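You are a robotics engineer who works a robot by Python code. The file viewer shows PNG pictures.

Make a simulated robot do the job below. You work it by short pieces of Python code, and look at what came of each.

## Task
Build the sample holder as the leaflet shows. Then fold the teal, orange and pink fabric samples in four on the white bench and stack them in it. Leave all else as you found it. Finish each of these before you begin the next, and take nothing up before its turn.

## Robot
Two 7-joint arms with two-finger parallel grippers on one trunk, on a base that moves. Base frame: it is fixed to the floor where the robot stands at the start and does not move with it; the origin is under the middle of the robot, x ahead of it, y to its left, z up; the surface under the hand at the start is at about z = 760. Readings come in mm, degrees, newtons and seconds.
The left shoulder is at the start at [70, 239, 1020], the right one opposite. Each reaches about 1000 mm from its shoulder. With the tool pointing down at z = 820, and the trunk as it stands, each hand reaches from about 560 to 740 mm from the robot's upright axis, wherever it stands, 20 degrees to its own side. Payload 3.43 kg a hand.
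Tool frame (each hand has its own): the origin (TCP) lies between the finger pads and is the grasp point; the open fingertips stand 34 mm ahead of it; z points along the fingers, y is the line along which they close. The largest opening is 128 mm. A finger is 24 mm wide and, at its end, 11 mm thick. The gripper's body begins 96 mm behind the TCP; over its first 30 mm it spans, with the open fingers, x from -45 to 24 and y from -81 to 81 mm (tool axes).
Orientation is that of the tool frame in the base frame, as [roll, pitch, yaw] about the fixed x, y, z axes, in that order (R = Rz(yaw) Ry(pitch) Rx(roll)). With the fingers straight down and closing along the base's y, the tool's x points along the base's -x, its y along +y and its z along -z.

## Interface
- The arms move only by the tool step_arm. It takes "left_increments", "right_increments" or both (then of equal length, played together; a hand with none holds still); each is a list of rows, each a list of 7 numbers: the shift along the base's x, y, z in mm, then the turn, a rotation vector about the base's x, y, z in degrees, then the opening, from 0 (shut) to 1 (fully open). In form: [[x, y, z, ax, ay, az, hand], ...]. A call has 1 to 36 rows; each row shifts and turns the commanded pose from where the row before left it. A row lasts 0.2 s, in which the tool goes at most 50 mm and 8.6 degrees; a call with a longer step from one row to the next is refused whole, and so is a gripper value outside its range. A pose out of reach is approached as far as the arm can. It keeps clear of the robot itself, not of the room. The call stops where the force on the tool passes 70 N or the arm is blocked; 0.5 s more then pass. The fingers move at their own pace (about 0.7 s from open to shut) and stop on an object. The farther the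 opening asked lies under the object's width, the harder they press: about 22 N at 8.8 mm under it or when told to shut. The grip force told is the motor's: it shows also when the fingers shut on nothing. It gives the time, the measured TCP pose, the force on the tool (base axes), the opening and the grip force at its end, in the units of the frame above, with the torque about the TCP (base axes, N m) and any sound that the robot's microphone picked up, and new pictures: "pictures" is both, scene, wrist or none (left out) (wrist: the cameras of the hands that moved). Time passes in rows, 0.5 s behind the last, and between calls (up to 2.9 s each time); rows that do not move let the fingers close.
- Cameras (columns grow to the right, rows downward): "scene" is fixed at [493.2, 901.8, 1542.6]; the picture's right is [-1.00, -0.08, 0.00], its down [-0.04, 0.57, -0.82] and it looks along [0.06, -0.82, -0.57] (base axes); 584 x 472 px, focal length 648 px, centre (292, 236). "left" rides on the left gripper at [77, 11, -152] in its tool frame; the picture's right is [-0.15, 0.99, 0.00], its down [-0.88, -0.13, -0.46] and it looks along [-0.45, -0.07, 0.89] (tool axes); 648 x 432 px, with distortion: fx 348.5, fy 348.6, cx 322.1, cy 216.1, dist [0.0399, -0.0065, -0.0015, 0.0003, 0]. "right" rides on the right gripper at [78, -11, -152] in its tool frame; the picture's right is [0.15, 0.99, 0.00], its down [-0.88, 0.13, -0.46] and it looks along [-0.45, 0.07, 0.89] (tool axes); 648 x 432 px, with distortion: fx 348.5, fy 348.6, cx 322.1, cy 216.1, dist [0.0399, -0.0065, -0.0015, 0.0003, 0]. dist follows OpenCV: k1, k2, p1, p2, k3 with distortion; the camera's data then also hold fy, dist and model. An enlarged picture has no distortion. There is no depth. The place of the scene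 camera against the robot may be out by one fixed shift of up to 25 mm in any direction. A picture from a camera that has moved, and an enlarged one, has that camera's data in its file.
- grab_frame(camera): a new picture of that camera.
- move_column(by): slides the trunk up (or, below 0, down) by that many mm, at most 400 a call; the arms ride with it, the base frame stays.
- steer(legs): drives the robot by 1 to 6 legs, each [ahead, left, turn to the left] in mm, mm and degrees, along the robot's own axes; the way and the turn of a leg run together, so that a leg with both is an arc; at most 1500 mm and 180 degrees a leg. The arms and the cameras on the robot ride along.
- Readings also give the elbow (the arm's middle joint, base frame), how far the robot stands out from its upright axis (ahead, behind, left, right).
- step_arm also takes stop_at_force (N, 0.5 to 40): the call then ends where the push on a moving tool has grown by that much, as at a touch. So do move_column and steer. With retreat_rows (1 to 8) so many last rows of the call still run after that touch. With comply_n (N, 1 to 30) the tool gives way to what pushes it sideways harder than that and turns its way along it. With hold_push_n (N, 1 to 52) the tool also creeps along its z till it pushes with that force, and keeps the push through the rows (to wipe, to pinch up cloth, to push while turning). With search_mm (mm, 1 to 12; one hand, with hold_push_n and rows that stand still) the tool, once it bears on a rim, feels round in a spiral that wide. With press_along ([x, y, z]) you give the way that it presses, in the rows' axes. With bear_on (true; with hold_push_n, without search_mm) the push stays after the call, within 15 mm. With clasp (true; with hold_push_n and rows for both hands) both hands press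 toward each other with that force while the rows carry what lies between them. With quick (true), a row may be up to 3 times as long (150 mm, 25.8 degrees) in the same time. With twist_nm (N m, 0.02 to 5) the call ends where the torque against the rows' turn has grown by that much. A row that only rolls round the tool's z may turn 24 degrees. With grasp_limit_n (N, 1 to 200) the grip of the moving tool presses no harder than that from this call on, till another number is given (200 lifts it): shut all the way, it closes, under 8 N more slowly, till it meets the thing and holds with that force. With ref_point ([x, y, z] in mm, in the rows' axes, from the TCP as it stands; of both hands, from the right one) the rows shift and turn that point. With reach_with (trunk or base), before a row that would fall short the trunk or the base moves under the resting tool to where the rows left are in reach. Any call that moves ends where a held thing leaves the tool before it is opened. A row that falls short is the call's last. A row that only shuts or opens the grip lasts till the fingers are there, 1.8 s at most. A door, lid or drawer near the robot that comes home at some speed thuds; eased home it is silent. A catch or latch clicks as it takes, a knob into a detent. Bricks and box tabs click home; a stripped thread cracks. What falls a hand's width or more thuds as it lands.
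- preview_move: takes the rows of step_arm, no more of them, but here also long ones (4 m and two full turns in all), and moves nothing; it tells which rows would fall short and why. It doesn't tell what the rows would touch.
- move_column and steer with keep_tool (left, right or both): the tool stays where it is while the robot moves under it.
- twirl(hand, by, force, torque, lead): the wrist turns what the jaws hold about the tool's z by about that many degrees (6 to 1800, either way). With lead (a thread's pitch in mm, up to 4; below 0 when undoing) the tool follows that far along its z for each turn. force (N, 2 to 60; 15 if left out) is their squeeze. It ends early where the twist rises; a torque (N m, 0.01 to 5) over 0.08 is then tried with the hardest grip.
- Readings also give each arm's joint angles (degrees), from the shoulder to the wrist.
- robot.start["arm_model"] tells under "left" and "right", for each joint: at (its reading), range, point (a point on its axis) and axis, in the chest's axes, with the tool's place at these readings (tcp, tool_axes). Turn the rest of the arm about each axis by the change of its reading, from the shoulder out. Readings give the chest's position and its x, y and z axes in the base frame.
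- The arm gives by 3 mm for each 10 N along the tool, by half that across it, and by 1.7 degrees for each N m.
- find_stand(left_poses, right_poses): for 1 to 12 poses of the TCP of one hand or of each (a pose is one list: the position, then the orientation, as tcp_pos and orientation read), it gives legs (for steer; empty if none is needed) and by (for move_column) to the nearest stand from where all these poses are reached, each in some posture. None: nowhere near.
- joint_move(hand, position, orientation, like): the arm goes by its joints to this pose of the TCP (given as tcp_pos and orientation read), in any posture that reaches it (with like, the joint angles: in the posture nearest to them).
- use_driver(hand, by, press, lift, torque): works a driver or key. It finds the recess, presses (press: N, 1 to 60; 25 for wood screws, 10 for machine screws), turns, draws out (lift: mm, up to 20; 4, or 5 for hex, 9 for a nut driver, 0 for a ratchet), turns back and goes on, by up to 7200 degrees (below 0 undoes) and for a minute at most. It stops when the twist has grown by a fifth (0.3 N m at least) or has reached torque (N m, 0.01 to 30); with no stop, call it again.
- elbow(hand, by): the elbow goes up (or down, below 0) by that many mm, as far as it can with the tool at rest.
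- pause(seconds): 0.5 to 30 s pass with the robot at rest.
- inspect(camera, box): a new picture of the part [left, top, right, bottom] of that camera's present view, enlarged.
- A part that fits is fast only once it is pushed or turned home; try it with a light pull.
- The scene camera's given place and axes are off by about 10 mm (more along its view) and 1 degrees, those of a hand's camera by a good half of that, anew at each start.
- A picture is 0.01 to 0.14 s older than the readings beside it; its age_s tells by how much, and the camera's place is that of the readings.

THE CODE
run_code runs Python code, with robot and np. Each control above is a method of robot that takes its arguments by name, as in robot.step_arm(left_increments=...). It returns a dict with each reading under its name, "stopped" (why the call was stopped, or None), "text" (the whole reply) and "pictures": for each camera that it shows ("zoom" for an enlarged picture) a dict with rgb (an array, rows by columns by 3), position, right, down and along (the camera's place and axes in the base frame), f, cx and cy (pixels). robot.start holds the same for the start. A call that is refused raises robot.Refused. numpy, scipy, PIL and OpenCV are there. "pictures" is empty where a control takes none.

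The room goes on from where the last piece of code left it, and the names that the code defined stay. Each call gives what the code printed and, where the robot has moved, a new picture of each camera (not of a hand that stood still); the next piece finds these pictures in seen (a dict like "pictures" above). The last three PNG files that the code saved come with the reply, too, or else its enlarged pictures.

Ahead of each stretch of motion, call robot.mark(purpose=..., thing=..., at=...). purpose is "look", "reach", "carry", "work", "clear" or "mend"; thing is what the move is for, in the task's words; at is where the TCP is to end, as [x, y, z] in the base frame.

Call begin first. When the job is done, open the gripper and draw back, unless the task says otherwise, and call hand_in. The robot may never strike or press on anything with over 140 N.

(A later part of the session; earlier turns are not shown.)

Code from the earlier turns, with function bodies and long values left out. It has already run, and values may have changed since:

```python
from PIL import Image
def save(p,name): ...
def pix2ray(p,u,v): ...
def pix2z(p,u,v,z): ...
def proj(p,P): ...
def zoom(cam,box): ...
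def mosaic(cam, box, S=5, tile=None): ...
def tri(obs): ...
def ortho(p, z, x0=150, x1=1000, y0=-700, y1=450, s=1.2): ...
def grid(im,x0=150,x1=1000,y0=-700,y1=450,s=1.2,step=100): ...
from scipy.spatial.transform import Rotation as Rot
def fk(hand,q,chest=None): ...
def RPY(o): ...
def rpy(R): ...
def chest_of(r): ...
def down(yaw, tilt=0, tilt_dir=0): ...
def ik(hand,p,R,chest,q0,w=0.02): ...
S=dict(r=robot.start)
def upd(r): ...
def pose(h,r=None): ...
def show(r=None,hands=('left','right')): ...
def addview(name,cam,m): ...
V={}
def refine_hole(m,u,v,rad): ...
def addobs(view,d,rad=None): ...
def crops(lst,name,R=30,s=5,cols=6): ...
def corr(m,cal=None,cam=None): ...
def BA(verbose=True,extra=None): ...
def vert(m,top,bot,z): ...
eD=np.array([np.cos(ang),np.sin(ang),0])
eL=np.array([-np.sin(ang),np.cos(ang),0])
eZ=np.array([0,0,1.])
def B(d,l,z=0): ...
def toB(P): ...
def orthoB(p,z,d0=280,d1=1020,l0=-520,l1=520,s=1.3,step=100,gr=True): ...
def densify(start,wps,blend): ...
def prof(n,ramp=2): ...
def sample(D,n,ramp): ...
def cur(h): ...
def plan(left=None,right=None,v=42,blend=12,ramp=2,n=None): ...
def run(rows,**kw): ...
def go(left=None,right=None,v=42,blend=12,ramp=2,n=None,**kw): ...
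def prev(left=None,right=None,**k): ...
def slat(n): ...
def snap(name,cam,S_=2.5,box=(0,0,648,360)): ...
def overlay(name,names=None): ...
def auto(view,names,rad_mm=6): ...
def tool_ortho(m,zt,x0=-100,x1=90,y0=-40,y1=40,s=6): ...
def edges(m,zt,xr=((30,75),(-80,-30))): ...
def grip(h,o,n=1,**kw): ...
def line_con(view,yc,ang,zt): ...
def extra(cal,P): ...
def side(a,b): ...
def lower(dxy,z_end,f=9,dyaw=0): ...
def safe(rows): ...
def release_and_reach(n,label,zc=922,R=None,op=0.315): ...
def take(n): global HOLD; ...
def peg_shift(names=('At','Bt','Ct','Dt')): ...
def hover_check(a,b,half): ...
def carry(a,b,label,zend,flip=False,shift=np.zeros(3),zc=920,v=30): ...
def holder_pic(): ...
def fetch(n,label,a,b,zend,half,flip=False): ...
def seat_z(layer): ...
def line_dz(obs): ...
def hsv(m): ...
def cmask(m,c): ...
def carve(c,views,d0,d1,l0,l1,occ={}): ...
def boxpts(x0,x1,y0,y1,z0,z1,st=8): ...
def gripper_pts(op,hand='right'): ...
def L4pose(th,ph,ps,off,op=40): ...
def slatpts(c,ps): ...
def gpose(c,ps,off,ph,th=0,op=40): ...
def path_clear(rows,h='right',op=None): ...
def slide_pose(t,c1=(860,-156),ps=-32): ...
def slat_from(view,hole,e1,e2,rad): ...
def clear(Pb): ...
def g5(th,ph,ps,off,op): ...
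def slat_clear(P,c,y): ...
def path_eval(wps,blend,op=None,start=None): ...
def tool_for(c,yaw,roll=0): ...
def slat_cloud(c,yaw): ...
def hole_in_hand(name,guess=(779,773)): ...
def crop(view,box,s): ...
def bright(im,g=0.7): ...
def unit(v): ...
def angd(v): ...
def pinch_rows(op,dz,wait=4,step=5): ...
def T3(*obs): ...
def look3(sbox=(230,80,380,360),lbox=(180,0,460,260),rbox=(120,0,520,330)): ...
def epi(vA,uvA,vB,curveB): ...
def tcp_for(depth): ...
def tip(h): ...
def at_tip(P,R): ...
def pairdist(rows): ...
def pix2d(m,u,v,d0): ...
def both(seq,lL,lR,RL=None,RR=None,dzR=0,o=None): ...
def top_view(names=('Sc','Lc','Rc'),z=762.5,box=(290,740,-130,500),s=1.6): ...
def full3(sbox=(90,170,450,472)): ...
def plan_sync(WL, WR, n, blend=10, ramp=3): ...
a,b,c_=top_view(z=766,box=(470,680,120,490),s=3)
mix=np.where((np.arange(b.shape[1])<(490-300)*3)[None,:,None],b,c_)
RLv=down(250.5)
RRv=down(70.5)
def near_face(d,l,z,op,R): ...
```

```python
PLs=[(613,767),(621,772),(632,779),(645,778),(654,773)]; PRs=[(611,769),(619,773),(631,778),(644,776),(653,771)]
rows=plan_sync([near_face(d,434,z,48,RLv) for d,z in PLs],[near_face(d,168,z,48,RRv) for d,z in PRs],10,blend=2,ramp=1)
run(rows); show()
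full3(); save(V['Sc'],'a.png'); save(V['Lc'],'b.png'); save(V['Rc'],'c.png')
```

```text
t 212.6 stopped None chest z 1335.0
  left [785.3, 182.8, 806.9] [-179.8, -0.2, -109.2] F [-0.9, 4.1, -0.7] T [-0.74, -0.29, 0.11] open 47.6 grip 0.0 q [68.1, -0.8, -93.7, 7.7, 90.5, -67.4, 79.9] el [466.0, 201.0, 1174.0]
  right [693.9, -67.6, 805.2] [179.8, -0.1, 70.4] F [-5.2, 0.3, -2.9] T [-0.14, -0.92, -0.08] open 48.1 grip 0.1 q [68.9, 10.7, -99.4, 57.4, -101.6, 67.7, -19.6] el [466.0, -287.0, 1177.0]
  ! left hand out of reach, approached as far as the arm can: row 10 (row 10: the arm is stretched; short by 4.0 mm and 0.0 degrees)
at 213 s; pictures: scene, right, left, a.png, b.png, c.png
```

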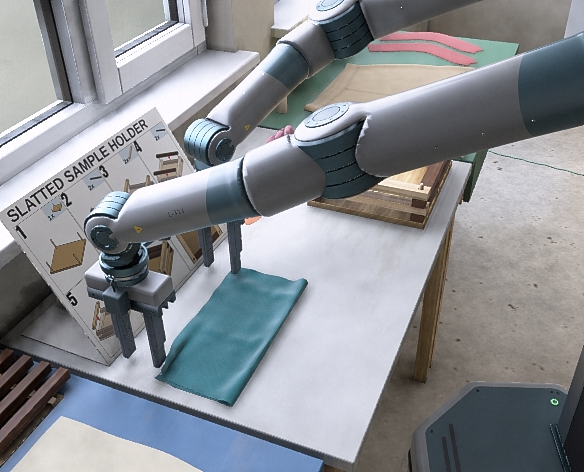

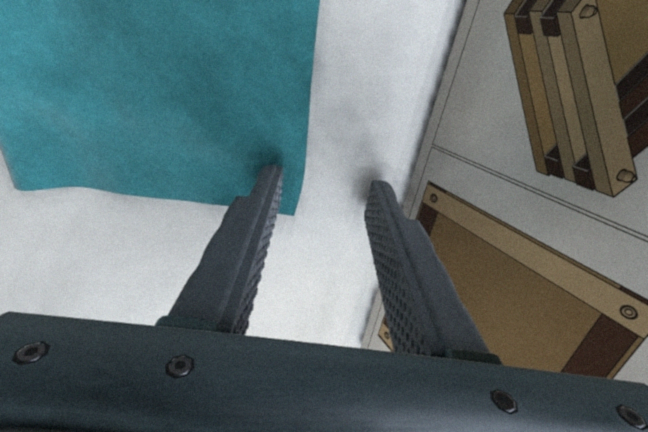

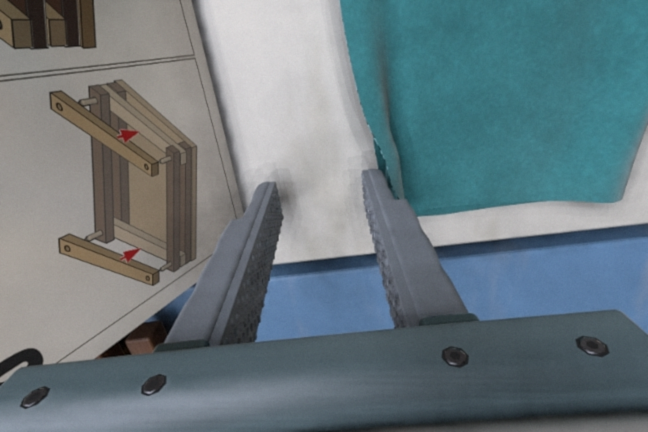

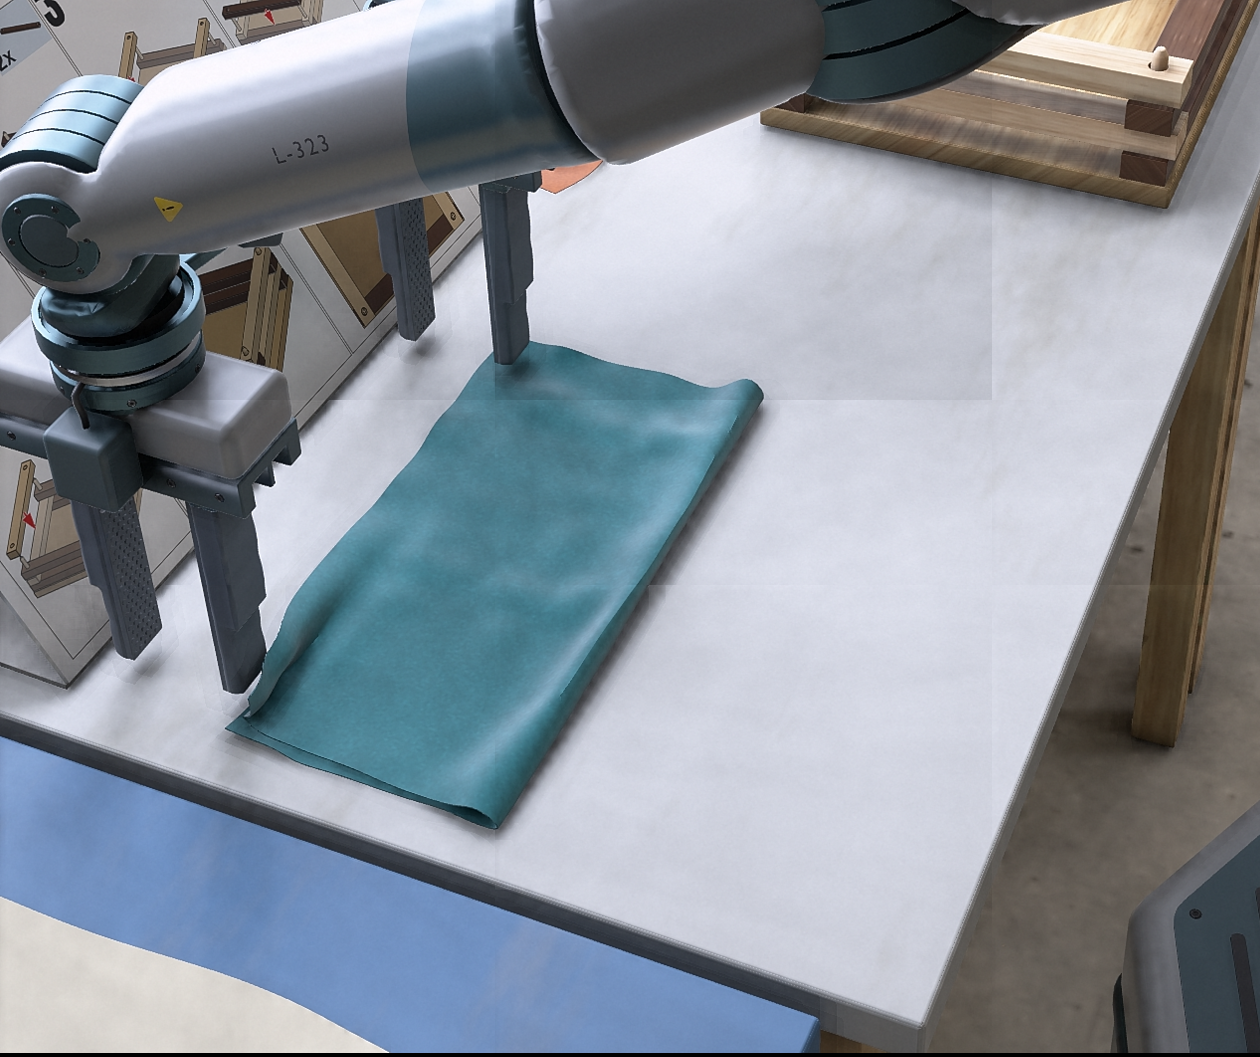

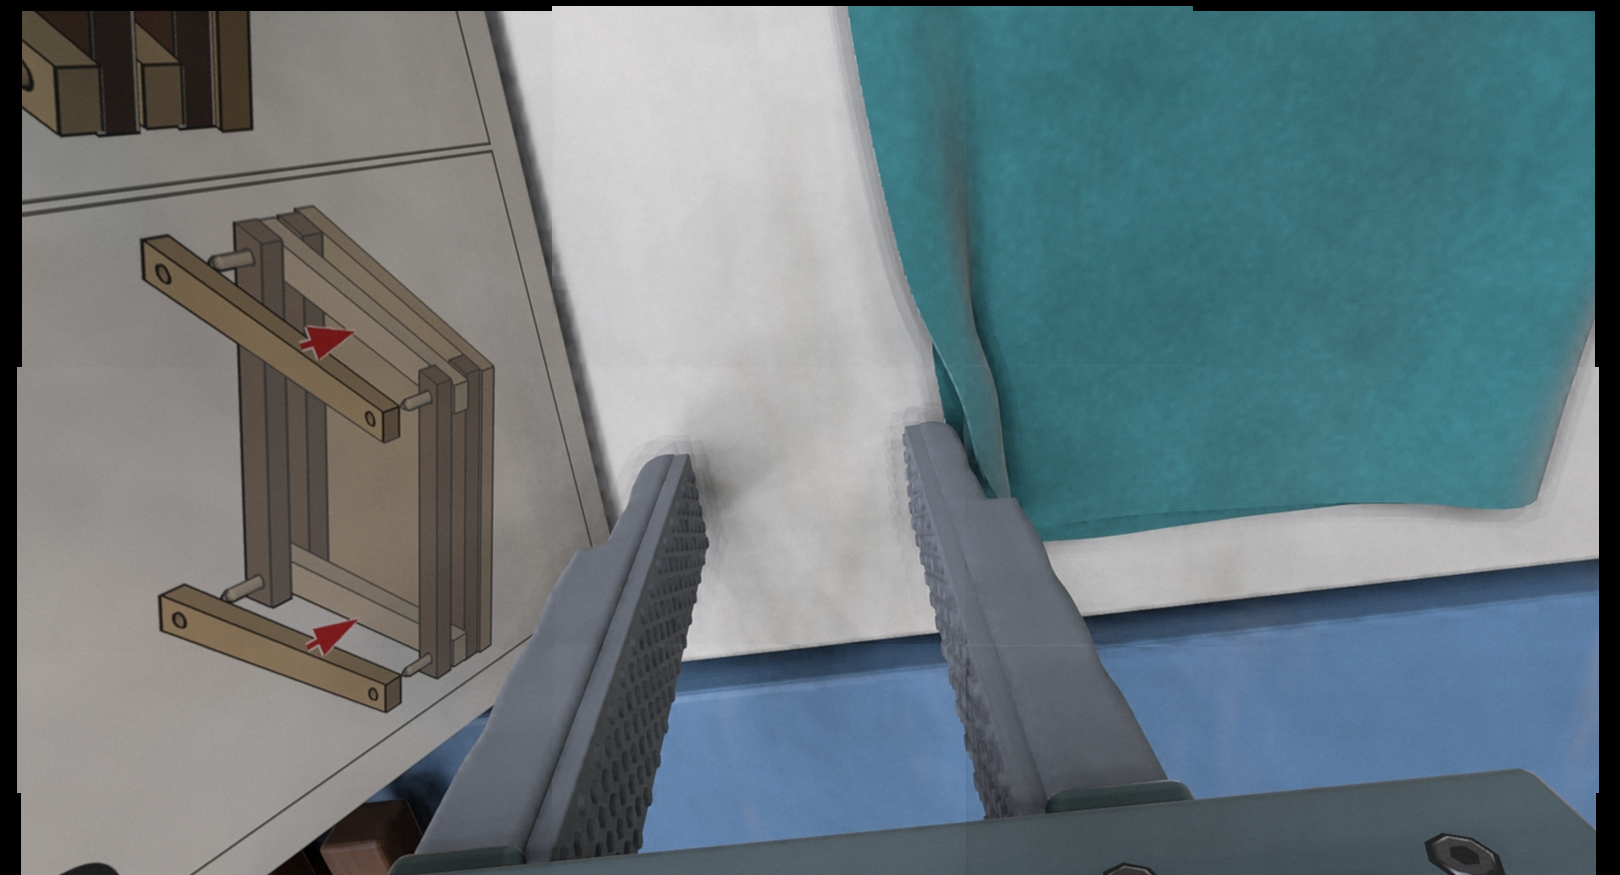

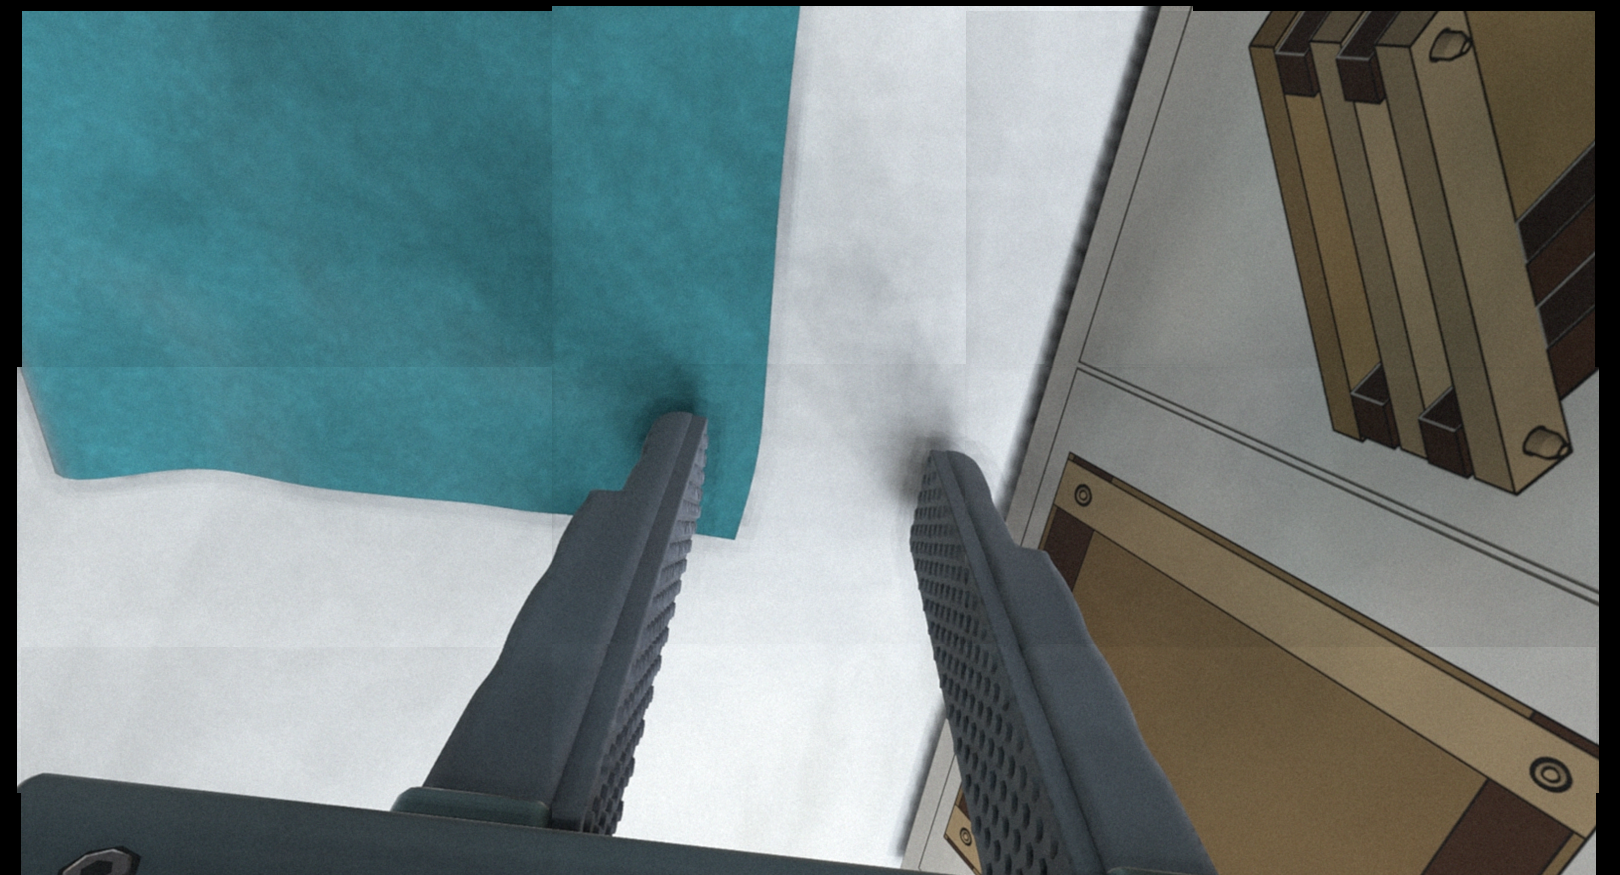

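```python
import inspect as _ins
full3()
top_view(z=765,box=(290,960,-460,500),s=1.3)
show()
```

```text
t 212.6 stopped None chest z 1335.0
  left [785.3, 182.8, 806.9] [-179.8, -0.2, -109.2] F [-0.9, 4.1, -0.7] T [-0.74, -0.29, 0.11] open 47.6 grip 0.0 q [68.1, -0.8, -93.7, 7.7, 90.5, -67.4, 79.9] el [466.0, 201.0, 1174.0]
  right [693.9, -67.6, 805.2] [179.8, -0.1, 70.4] F [-5.2, 0.3, -2.9] T [-0.14, -0.92, -0.08] open 48.1 grip 0.1 q [68.9, 10.7, -99.4, 57.4, -101.6, 67.7, -19.6] el [466.0, -287.0, 1177.0]
  ! left hand out of reach, approached as far as the arm can: row 10 (row 10: the arm is stretched; short by 4.0 mm and 0.0 degrees)
at 213 s; pictures: 1174_zoom.png, 1175_zoom.png, 1176_zoom.png
```

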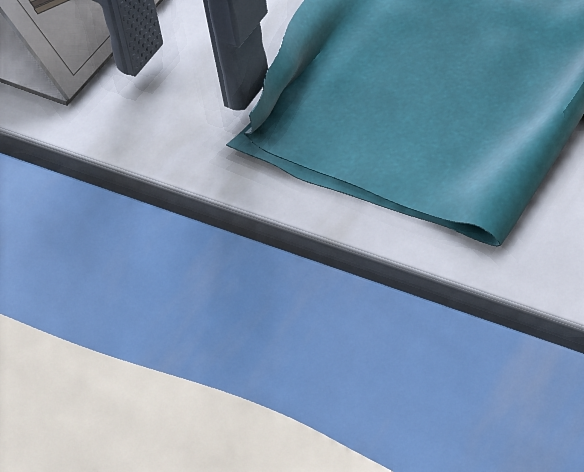

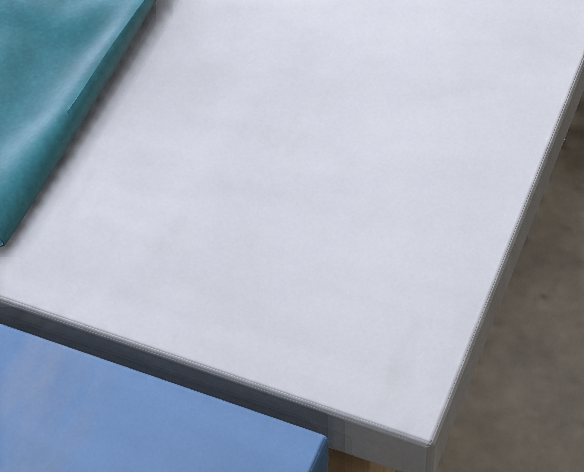

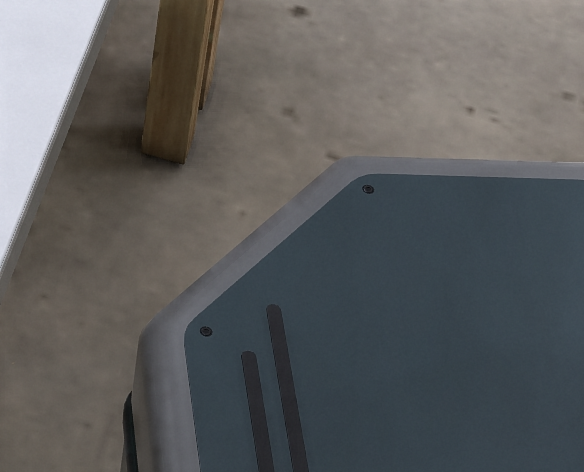

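```python
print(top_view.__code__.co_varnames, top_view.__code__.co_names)
r_=top_view(z=765,box=(290,900,-460,500),s=1.3)
print(type(r_))
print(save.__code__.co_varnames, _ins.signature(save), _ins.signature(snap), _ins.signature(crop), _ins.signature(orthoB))
save(V['Sc'],'a.png'); save(V['Lc'],'b.png'); save(V['Rc'],'c.png')
```

```text
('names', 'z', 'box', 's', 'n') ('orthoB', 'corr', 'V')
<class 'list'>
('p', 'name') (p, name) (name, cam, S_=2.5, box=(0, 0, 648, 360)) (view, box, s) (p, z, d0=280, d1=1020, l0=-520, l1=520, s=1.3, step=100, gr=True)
at 213 s; pictures: a.png, b.png, c.png
```

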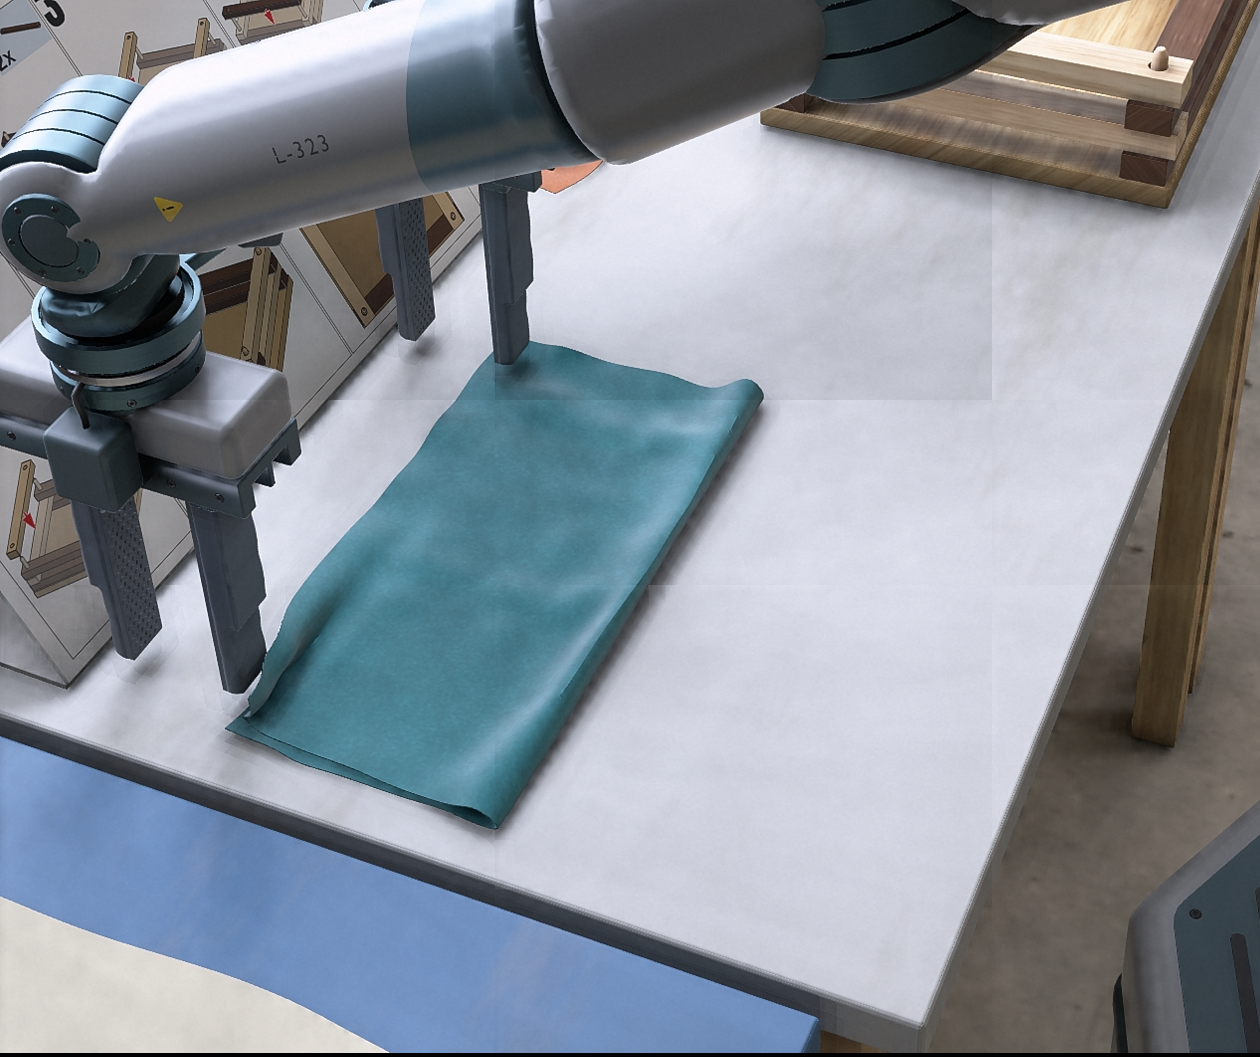

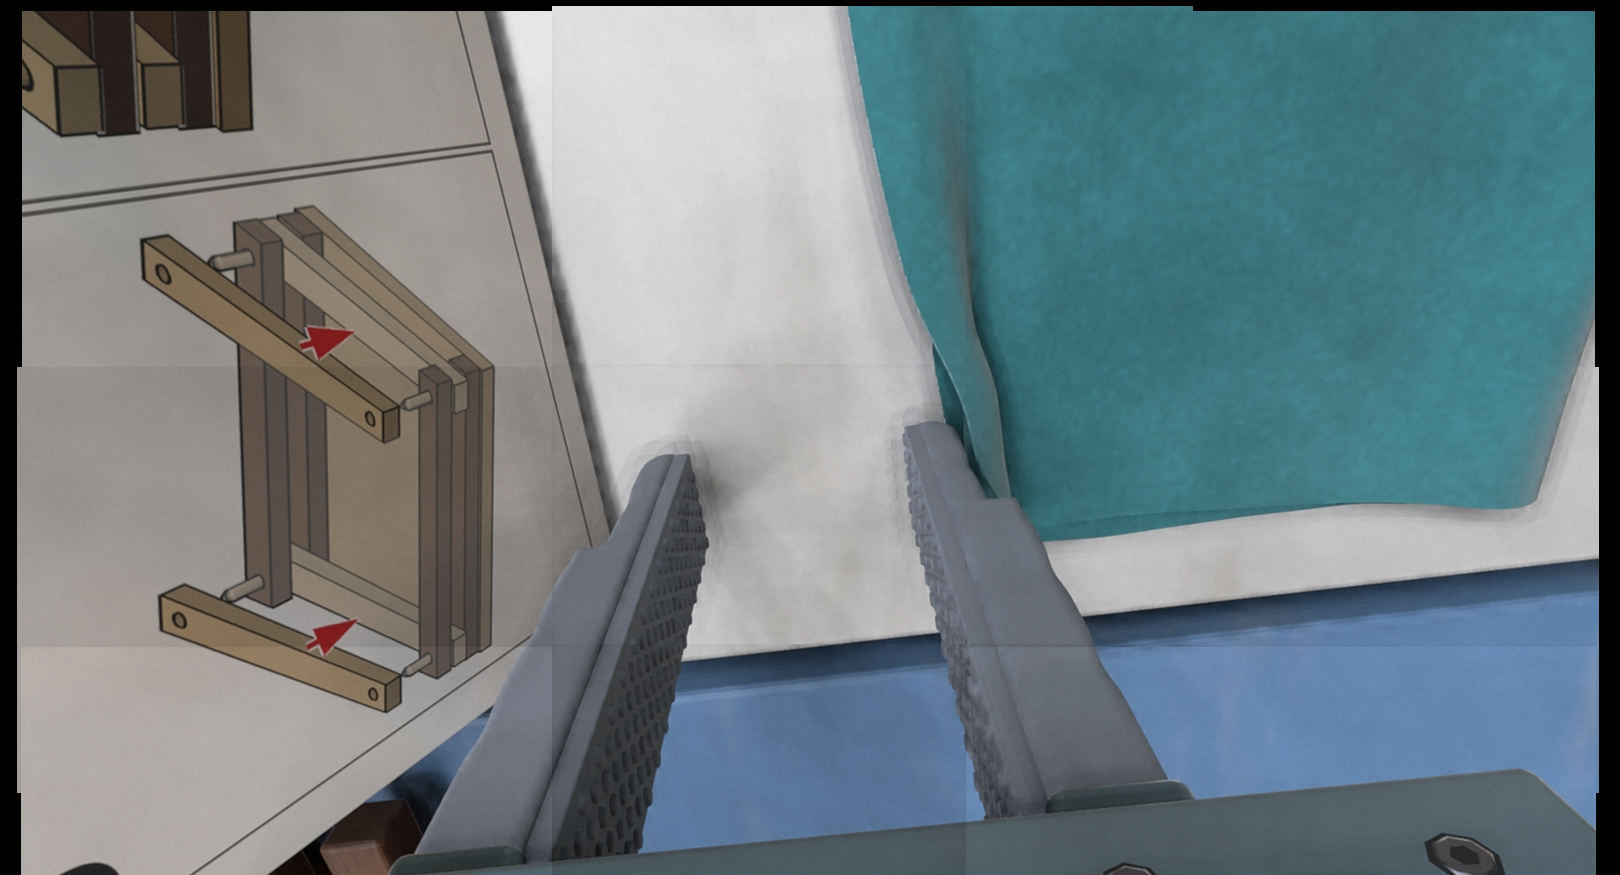

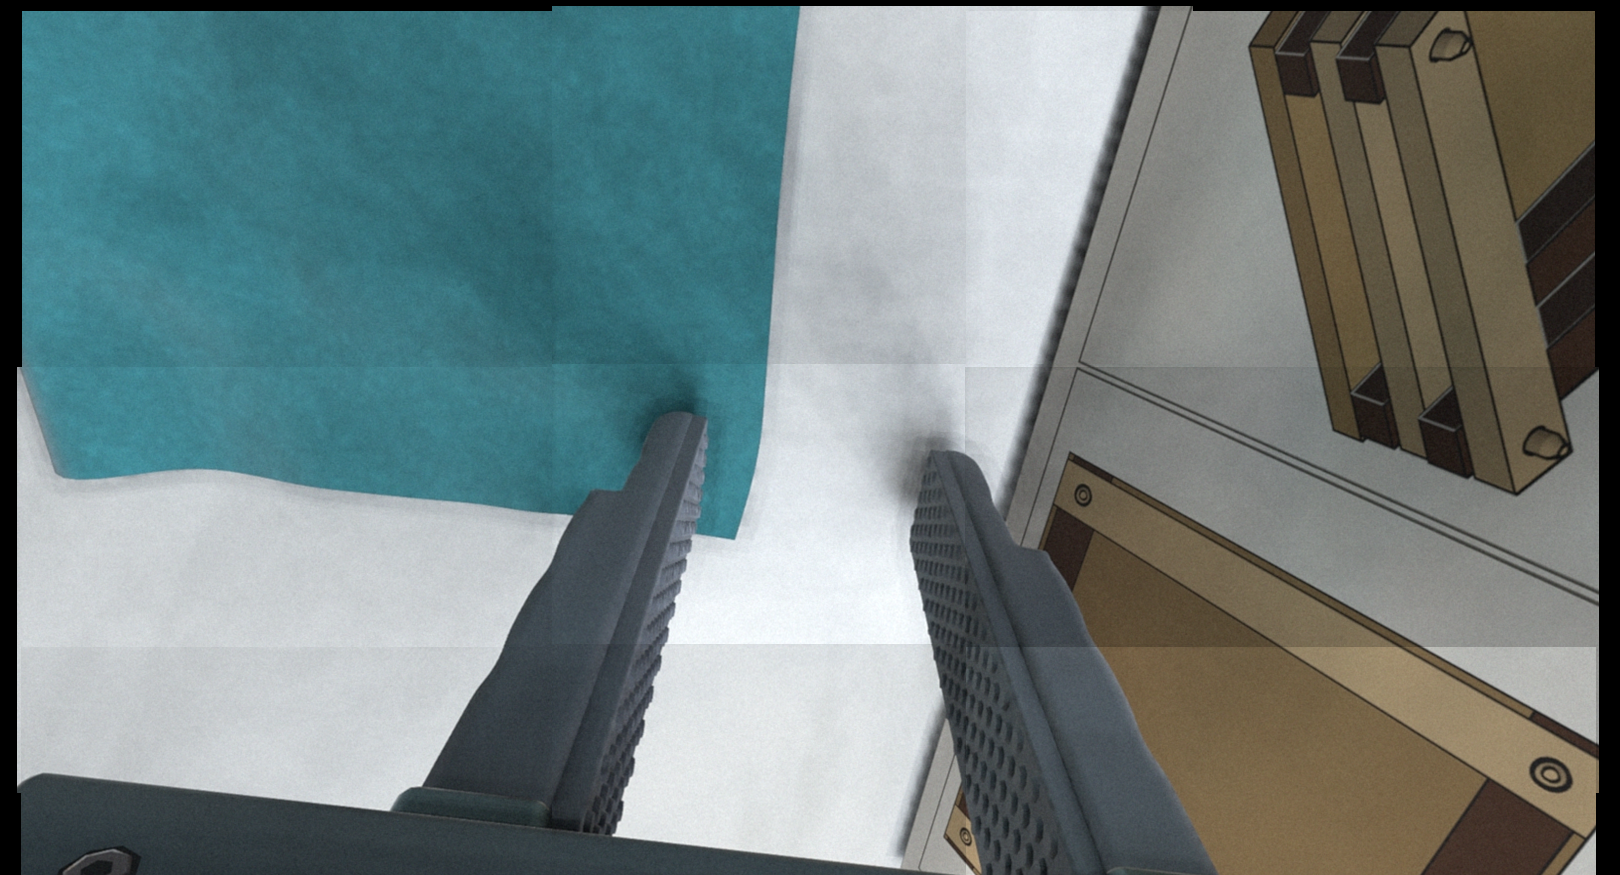

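```python
z1=robot.inspect(camera='scene',box=[135,330,215,395])
z2=robot.inspect(camera='left',box=[330,60,480,240])
z3=robot.inspect(camera='right',box=[180,0,400,140])
print(np.round(toB(tip('left')),1), np.round(toB(tip('right')),1))
```

```text
[679.4 434.3 772.9] [676.8 168.  771.2]
at 213 s; pictures: 1177_zoom.png, 1178_zoom.png, 1179_zoom.png
```

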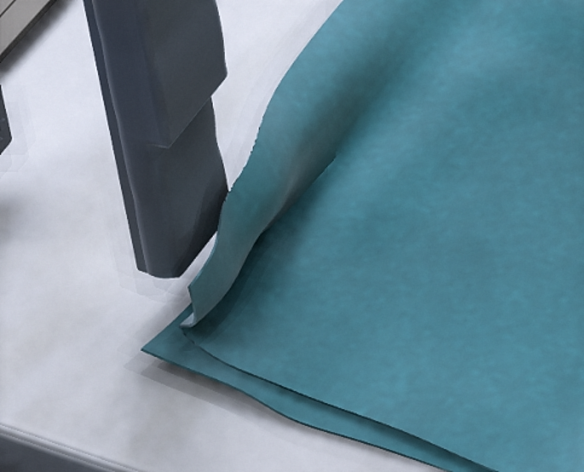

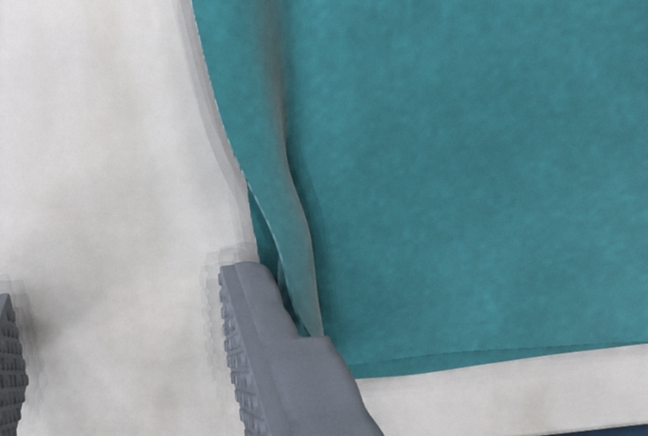

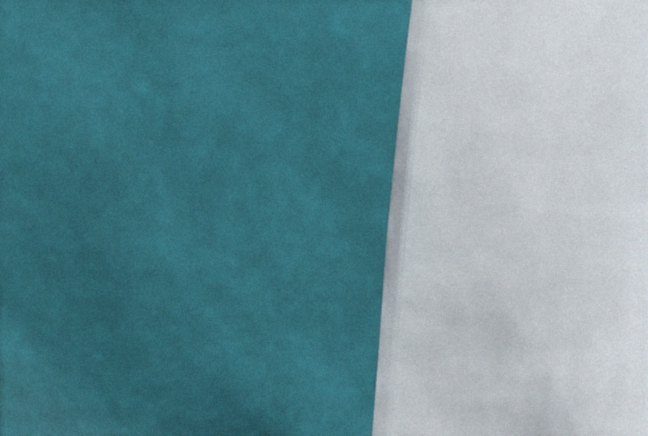

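```python
zs=z1['pictures']['zoom']; zl=z2['pictures']['zoom']
addview('zs','scene',zs); addview('zl','left',zl)
def ray(m,u,v):
    d=np.array(m['along'])+np.array(m['right'])*(u-m['cx'])/m['f']+np.array(m['down'])*(v-m['cy'])/m['f']
    return np.array(m['position'],float), d/np.linalg.norm(d)
def pix2l(m,u,v,l0):
    o,d=ray(m,u,v); ob=toB(o); db=toB(o+d)-ob
    t=(l0-ob[1])/db[1]; return ob+t*db
cs=corr(V['zs']); cl=corr(V['zl'])
print('bottom corner',np.round(toB(pix2z(cs,141,349,762.5)),1))
for nm,(u,v) in dict(v2=(240,362),v1=(182,325),v1b=(197,325),v0=(190,290)).items():
    print(nm,[np.round(pix2l(cs,u,v,l0),1).tolist() for l0 in (452,456,460)])
for (u,v) in [(245,183),(280,260),(300,330),(270,0),(290,170),(312,240),(325,335),(195,0)]:
    print((u,v),[np.round(toB(pix2z(cl,u,v,z)),1).tolist() for z in (766,775,785)])
```

```text
bottom corner [648.3 456.3 762.5]
v2 [[625.2, 452.0, 763.5], [621.8, 456.0, 768.9], [618.5, 460.0, 774.4]]
v1 [[639.2, 452.0, 769.5], [635.8, 456.0, 774.9], [632.4, 460.0, 780.4]]
v1b [[635.1, 452.0, 771.2], [631.7, 456.0, 776.6], [628.3, 460.0, 782.0]]
v0 [[635.1, 452.0, 782.3], [631.7, 456.0, 787.6], [628.4, 460.0, 792.9]]
(245, 183) [[646.9, 406.6, 766.0], [647.8, 404.2, 775.0], [648.9, 401.5, 785.0]]
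(280, 260) [[639.9, 426.0, 766.0], [641.1, 422.7, 775.0], [642.5, 419.1, 785.0]]
(300, 330) [[635.8, 444.8, 766.0], [637.3, 440.7, 775.0], [638.9, 436.1, 785.0]]
(270, 0) [[639.2, 369.0, 766.0], [640.5, 368.4, 775.0], [641.9, 367.7, 785.0]]
(290, 170) [[636.6, 404.9, 766.0], [638.0, 402.6, 775.0], [639.6, 400.1, 785.0]]
(312, 240) [[632.2, 422.0, 766.0], [633.8, 419.0, 775.0], [635.6, 415.5, 785.0]]
(325, 335) [[629.7, 447.0, 766.0], [631.5, 442.7, 775.0], [633.4, 438.0, 785.0]]
(195, 0) [[654.7, 367.0, 766.0], [655.2, 366.4, 775.0], [655.9, 365.8, 785.0]]
at 213 s; pictures: none, as the robot has not moved
```

```python
import dis,io
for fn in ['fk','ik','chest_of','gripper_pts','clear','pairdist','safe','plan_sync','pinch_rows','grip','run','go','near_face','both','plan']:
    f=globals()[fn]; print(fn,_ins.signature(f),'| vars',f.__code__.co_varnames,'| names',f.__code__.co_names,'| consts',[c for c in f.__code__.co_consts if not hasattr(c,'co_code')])
am=robot.start['arm_model']
for h in ('left','right'):
    print(h, {k:v for k,v in am[h].items() if k!='joints'} if isinstance(am[h],dict) else None)
    if isinstance(am[h],dict) and 'joints' in am[h]:
        for j in am[h]['joints']: print(j)
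print([k for k in S['r'].keys()])
print(S.keys())
```

```text
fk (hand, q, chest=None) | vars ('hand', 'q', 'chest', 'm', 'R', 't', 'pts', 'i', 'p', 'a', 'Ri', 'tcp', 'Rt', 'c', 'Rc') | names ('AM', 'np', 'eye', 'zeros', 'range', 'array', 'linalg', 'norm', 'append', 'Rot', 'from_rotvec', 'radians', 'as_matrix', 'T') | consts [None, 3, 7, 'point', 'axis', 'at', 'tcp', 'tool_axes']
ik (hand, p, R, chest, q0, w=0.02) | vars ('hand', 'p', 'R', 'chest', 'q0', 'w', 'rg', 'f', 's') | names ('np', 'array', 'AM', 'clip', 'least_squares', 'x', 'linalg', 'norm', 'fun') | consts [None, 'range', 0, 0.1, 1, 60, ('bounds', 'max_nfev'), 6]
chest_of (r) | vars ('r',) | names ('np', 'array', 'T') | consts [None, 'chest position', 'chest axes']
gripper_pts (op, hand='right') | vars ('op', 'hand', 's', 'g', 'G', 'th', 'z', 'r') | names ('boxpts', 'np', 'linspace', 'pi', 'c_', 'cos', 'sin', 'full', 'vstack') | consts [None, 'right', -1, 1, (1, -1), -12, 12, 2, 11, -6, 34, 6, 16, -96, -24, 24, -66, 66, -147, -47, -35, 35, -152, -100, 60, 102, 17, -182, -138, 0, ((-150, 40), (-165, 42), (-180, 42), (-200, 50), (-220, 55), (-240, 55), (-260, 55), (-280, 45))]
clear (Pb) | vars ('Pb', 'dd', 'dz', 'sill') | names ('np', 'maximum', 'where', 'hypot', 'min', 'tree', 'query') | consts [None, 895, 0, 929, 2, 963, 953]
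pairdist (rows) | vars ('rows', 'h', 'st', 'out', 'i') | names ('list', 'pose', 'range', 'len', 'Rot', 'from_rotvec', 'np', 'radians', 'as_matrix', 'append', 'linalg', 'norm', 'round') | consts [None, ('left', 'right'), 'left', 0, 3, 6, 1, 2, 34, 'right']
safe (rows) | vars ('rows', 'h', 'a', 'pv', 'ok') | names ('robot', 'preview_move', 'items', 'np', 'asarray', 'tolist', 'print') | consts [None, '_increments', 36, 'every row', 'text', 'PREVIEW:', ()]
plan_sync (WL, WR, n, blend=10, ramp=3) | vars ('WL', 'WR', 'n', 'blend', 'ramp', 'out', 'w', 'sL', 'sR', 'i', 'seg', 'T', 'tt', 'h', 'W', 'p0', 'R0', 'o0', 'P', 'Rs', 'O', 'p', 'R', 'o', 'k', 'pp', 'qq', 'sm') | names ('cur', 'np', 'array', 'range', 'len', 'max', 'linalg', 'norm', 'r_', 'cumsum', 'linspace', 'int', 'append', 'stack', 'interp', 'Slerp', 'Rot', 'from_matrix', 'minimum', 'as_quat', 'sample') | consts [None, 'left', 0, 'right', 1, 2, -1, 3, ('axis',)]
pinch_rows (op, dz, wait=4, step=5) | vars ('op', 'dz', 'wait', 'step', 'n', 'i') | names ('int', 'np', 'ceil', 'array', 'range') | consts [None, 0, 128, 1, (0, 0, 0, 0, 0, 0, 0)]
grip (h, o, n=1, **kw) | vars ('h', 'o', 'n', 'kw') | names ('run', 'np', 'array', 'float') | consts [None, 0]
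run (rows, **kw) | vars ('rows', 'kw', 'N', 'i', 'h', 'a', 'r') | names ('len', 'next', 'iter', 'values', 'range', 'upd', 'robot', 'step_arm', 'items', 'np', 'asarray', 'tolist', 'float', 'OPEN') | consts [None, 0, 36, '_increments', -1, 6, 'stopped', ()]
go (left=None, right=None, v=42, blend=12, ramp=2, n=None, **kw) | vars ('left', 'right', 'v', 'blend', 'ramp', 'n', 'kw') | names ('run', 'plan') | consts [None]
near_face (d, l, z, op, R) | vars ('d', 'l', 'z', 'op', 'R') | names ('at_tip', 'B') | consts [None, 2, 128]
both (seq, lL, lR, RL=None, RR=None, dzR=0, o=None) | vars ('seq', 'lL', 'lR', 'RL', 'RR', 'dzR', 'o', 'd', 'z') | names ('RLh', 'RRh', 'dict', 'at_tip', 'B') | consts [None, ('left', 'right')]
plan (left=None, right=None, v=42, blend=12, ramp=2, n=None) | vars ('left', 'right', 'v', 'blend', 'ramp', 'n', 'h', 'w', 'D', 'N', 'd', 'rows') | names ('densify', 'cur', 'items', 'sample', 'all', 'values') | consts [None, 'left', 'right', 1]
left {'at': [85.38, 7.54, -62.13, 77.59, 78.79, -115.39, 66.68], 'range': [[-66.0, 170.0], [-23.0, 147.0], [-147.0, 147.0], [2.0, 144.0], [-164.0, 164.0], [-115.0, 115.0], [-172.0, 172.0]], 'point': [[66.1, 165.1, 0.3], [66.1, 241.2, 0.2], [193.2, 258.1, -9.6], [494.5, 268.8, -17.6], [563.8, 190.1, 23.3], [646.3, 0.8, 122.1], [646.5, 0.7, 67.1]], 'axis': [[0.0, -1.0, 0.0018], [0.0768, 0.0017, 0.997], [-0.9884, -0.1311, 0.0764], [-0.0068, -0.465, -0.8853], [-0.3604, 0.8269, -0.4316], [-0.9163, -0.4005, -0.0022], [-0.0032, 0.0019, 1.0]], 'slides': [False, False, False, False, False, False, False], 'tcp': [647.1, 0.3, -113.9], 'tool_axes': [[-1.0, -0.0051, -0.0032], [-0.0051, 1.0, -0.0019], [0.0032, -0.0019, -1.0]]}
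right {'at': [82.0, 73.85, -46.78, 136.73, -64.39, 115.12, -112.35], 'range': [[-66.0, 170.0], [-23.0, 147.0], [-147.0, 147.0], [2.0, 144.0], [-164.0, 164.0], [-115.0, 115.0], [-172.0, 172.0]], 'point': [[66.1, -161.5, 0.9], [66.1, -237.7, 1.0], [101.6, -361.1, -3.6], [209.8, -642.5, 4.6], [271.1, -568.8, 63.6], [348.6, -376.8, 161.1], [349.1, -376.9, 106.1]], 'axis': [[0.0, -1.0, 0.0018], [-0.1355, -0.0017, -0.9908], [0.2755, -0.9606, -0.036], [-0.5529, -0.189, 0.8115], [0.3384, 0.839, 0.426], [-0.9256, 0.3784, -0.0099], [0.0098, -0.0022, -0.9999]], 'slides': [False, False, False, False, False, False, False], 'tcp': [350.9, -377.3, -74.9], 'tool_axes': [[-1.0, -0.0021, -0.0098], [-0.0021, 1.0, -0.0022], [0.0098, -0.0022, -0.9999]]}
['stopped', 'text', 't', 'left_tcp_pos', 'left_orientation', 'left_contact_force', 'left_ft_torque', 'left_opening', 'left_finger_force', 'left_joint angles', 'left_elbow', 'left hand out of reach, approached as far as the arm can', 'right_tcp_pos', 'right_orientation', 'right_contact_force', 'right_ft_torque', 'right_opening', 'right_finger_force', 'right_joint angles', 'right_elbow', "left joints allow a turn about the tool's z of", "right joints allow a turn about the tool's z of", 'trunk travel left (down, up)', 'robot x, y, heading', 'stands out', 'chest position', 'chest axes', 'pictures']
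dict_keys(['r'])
at 213 s; pictures: none, as the robot has not moved
```

```python
ch=chest_of(S['r']); print(ch)
o=fk('left',np.array(S['r']['left_joint angles']),ch); print([np.round(x,1) for x in o])
o2=ik('left',*pose('left'),ch,np.array(S['r']['left_joint angles'])); print(o2)
print(S['r']['stands out'], S['r']['robot x, y, heading'])
G=gripper_pts(20,'right'); print(G.shape)
print(np.round(pinch_rows(30,10),2))
print(cur('left'))
```

```text
(array([   7. ,    0.4, 1335. ]), array([[ 1., -0.,  0.],
       [ 0.,  1.,  0.],
       [-0., -0.,  1.]]))
[array([783.4, 183.5, 809.6]), array([[-0.3, -0.9,  0. ],
       [-0.9,  0.3, -0. ],
       [ 0. , -0. , -1. ]]), array([[  73.1,  165.5, 1334.9],
       [  73.1,  241.6, 1334.8],
       [ 192.3,  239.8, 1286.7],
       [ 469.1,  202.8, 1172.7],
       [ 572.8,  219.1, 1132.1],
       [ 782. ,  185.2, 1045.6],
       [ 782.3,  184.8,  990.6]])]
(array([ 68. ,   0.1, -93.9,   9.9,  90. , -66.9,  81.4]), np.float64(2.145051858227748))
[850.0, 300.0, 300.0, 370.0] [-1.3, -1.5, -0.2]
(1324, 3)
[[  0.    0.  -10.    0.    0.    0.    0.2]
 [  0.    0.    0.    0.    0.    0.    0.2]
 [  0.    0.    0.    0.    0.    0.    0.2]
 [  0.    0.    0.    0.    0.    0.    0.2]
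 [  0.    0.    0.    0.    0.    0.    0.2]
 [  0.    0.    0.    0.    0.    0.    0.2]
 [  0.    0.    0.    0.    0.    0.    0.2]
 [  0.    0.    0.    0.    0.    0.    0.1]
 [  0.    0.    0.    0.    0.    0.    0.1]
 [  0.    0.    0.    0.    0.    0.    0. ]
 [  0.    0.    0.    0.    0.    0.    0. ]
 [  0.    0.    0.    0.    0.    0.    0. ]]
(array([785.3, 182.8, 806.9]), array([[-0.3, -0.9,  0. ],
       [-0.9,  0.3, -0. ],
       [ 0. , -0. , -1. ]]), 0.375)
at 213 s; pictures: none, as the robot has not moved
```

```python
from scipy.spatial import cKDTree
GP={h:{} for h in ('left','right')}
def gp(h,op):
    k=int(round(op/8))*8
    if k not in GP[h]: GP[h][k]=gripper_pts(k,h)
    return GP[h][k]
def body(h,q,ch,p,R,op):
    _,_,J=fk(h,q,ch)
    sp=[];rr=[]
    for a,b,r0,r1 in ((1,3,62,60),(3,5,58,48)):
        for t in np.linspace(0,1,12): sp.append(J[a]+(J[b]-J[a])*t); rr.append(r0+(r1-r0)*t)
    G=gp(h,op)@R.T+p
    return np.array(sp),np.array(rr),G,J
def armdist(A,Bb):
    sa,ra,Ga,_=A; sb,rb,Gb,_=Bb
    d1=(np.linalg.norm(sa[:,None]-sb[None],axis=2)-ra[:,None]-rb[None]).min()
    ta=cKDTree(Ga); tb=cKDTree(Gb)
    d2=(tb.query(sa)[0]-ra).min(); d3=(ta.query(sb)[0]-rb).min()
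    d4=ta.query(Gb)[0].min()
    return np.round([d1,d2,d3,d4])
def chest_at(z):
    c,Rc=chest_of(S['r']); c=c.copy(); c[2]=z; return (c,Rc)
def track(h,W,ch,q0,n=5,p0=None,R0=None):
    # follow waypoints W [(pos,R)] by IK, give list of (q,err)
    from scipy.spatial.transform import Slerp
    out=[];q=np.array(q0,float)
    if p0 is None: p0,R0=pose(h)
    for p,R in W:
        sl=Slerp([0,1],Rot.from_matrix([R0,R]))
        for t in np.linspace(0,1,n+1)[1:]:
            q,e=ik(h,p0+(p-p0)*t,sl(t).as_matrix(),ch,q)
        out.append((q.copy(),e)); p0,R0=p,R
    return out
def lean(yawB,td=0,tl=0):
    # tool with camera side toward bench-yaw (0=+d, 90=+l); wrist leaning by td toward +d and tl toward +l (deg)
    w=unit(eD*np.tan(np.radians(td))+eL*np.tan(np.radians(tl))+eZ)
    z=-w; x=eD*np.cos(np.radians(yawB))+eL*np.sin(np.radians(yawB))
    x=unit(x-z*(x@z)); y=np.cross(z,x)
    return np.stack([x,y,z],1)
print(np.round(lean(0),2),np.round(down(-19.5),2))
def evalpair(seqL,seqR,z):
    ch=chest_at(z)
    WL=[(at_tip(B(*P),R),R) for P,R in seqL]; WR=[(at_tip(B(*P),R),R) for P,R in seqR]
    tl=track('left',WL,ch,S['r']['left_joint angles']); tr=track('right',WR,ch,S['r']['right_joint angles'])
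    for (pl,Rl),(pr,Rr),(ql,el),(qr,er) in zip(WL,WR,tl,tr):
        A=body('left',ql,ch,pl,Rl,20); Bb=body('right',qr,ch,pr,Rr,20)
        print(' L',np.round(ql).astype(int),round(el,1),' R',np.round(qr).astype(int),round(er,1),' dist',armdist(A,Bb))
for z in (1335,1260,1200):
    print('chest',z)
    sL=[((512,152,762),lean(180,-20,0)),((512,300,870),lean(180,-20,10)),((512,455,772),lean(180,-20,20)),((512,485,772),lean(180,-20,20))]
    sR=[((650,152,762),lean(0,0,0)),((650,300,870),lean(0,0,-10)),((650,455,772),lean(0,0,-22)),((650,485,772),lean(0,0,-26))]
    evalpair(sL,sR,z)
```

```text
[[ 0.9 -0.3 -0. ]
 [-0.3 -0.9 -0. ]
 [ 0.   0.  -1. ]] [[ 0.9 -0.3  0. ]
 [-0.3 -0.9  0. ]
 [ 0.  -0.  -1. ]]
chest 1335
 L [  71   12 -119  100   40  -62   91] 0.0  R [  65   14  -94   64 -109   71   74] 0.0  dist [121. 128. 113.  93.]
 L [  85   36 -119  111   55  -46   74] 0.0  R [  71    3  -87   57 -104   72   73] 0.0  dist [151. 143. 130.  92.]
 L [  73   46 -115   84   99  -27   13] 0.0  R [ 62 -22 -81  10 -99  45  46] 29.6  dist [194. 176. 149.  96.]
 L [  71   47 -112   80  105  -30    4] 0.0  R [ 61 -23 -80  10 -97  39  45] 39.1  dist [207. 184. 155. 100.]
chest 1260
 L [  77   13 -115  108   46  -68   91] 0.0  R [  70   17  -93   74 -106   76   78] 0.0  dist [125. 128. 116.  93.]
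 L [  89   39 -113  117   63  -52   70] 0.0  R [  77    5  -86   63 -101   77   77] 0.0  dist [151. 143. 130.  92.]
 L [  78   51 -111   93   94  -35   20] 0.0  R [ 69 -23 -80  10 -96  54  47] 10.8  dist [196. 176. 154.  96.]
 L [  77   52 -110   89  100  -36   12] 0.0  R [ 69 -23 -88  10 -86  48  46] 18.9  dist [207. 184. 157. 100.]
chest 1200
 L [  82   15 -111  114   52  -71   90] 0.0  R [  76   19  -93   79 -102   80   80] 0.0  dist [126. 128. 118.  93.]
 L [  93   41 -107  119   70  -58   67] 0.0  R [ 82   6 -86  66 -97  80  79] 0.0  dist [151. 143. 130.  92.]
 L [  81   54 -106   98   93  -42   23] 0.0  R [ 74 -22 -80  12 -94  61  49] 0.2  dist [198. 176. 157.  96.]
 L [  80   55 -105   94   98  -43   16] 0.0  R [ 74 -23 -89  12 -82  55  48] 7.4  dist [208. 184. 160. 100.]
at 213 s; pictures: none, as the robot has not moved
```

```python
for z in (1300,1240,1180):
  for tdR,tdL,tlR in ((-15,-30,-12),(-22,-35,-5)):
    print('chest',z,tdR,tdL,tlR)
    sL=[((512,152,762),lean(180,-20,0)),((512,300,870),lean(180,tdL,10)),((512,455,772),lean(180,tdL,15)),((512,485,772),lean(180,tdL,15))]
    sR=[((650,152,762),lean(0,0,0)),((650,300,870),lean(0,tdR,0)),((650,455,772),lean(0,tdR,tlR)),((650,485,772),lean(0,tdR,tlR-5))]
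    evalpair(sL,sR,z)
```

```text
chest 1300 -15 -30 -12
 L [  74   12 -117  104   43  -65   91] 0.0  R [  67   16  -93   69 -108   74   76] 0.0  dist [123. 128. 115.  93.]
 L [  83   40 -116  120   38  -50   85] 0.0  R [  76    0  -95   65 -116   80   89] 0.0  dist [112. 104.  92.  74.]
 L [  83   47 -131   97   49  -15   66] 0.0  R [  65  -23  -90   20 -118   51   72] 16.8  dist [140. 131. 107.  74.]
 L [  87   46 -139   94   55   -9   63] 0.0  R [  64  -23  -90   20 -117   45   72] 23.8  dist [156. 143. 115.  77.]
chest 1300 -22 -35 -5
 L [  74   12 -117  104   43  -65   91] 0.0  R [  67   16  -93   69 -108   74   76] 0.0  dist [123. 128. 115.  93.]
 L [  80   42 -115  122   28  -51   90] 0.0  R [  76    0  -97   70 -124   80   96] 0.0  dist [101.  90.  76.  64.]
 L [  78   51 -125   99   32  -17   78] 0.0  R [  64  -23  -90   26 -133   56   81] 26.7  dist [120. 102.  86.  63.]
 L [  81   51 -130   96   34  -11   77] 0.0  R [  63  -23  -90   26 -132   50   82] 33.4  dist [137. 113.  96.  64.]
chest 1240 -15 -30 -12
 L [  78   14 -114  110   48  -69   91] 0.0  R [  72   18  -93   76 -105   78   79] 0.0  dist [125. 128. 117.  93.]
 L [  88   42 -112  124   46  -54   81] 0.0  R [  81    1  -94   69 -112   83   90] 0.0  dist [112. 104.  92.  74.]
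 L [  86   53 -124  103   61  -23   53] 0.0  R [  71  -23  -90   23 -114   59   72] 4.9  dist [138. 131. 105.  74.]
 L [  89   53 -128  100   71  -20   43] 0.0  R [  70  -23  -90   23 -113   53   73] 10.9  dist [153. 143. 114.  77.]
chest 1240 -22 -35 -5
 L [  78   14 -114  110   48  -69   91] 0.0  R [  72   18  -93   76 -105   78   79] 0.0  dist [125. 128. 117.  93.]
 L [  85   44 -112  127   37  -55   86] 0.0  R [  81    1  -96   74 -119   84   97] 0.0  dist [101.  90.  76.  64.]
 L [  84   54 -124  106   44  -21   67] 0.0  R [  69  -23  -90   29 -128   63   81] 15.3  dist [116. 102.  81.  63.]
 L [  88   54 -130  102   50  -16   63] 0.0  R [  69  -23  -90   29 -128   57   83] 21.3  dist [131. 113.  93.  64.]
chest 1180 -15 -30 -12
 L [  83   15 -110  115   54  -73   90] 0.0  R [  78   20  -93   80 -100   81   81] 0.0  dist [127. 128. 118.  93.]
 L [  92   44 -107  127   55  -58   77] 0.0  R [  87    1  -93   71 -107   86   91] 0.0  dist [112. 104.  92.  74.]
 L [  86   57 -115  108   69  -33   45] 0.0  R [  77  -21  -92   30 -110   65   76] 0.0  dist [138. 131. 104.  74.]
 L [  87   59 -116  105   76  -31   37] 0.0  R [  76  -23  -90   25 -109   59   74] 1.9  dist [150. 143. 113.  77.]
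chest 1180 -22 -35 -5
 L [  83   15 -110  115   54  -73   90] 0.0  R [  78   20  -93   80 -100   81   81] 0.0  dist [127. 128. 118.  93.]
 L [  90   45 -107  130   46  -58   83] 0.0  R [  87    1  -95   77 -113   86   97] 0.0  dist [101.  90.  76.  64.]
 L [  87   58 -117  111   56  -28   56] 0.0  R [  75  -23  -90   32 -124   70   81] 7.4  dist [113. 102.  79.  63.]
 L [  89   60 -121  108   64  -25   48] 0.0  R [  74  -23  -90   32 -123   64   83] 12.9  dist [127. 113.  89.  64.]
at 213 s; pictures: none, as the robot has not moved
```

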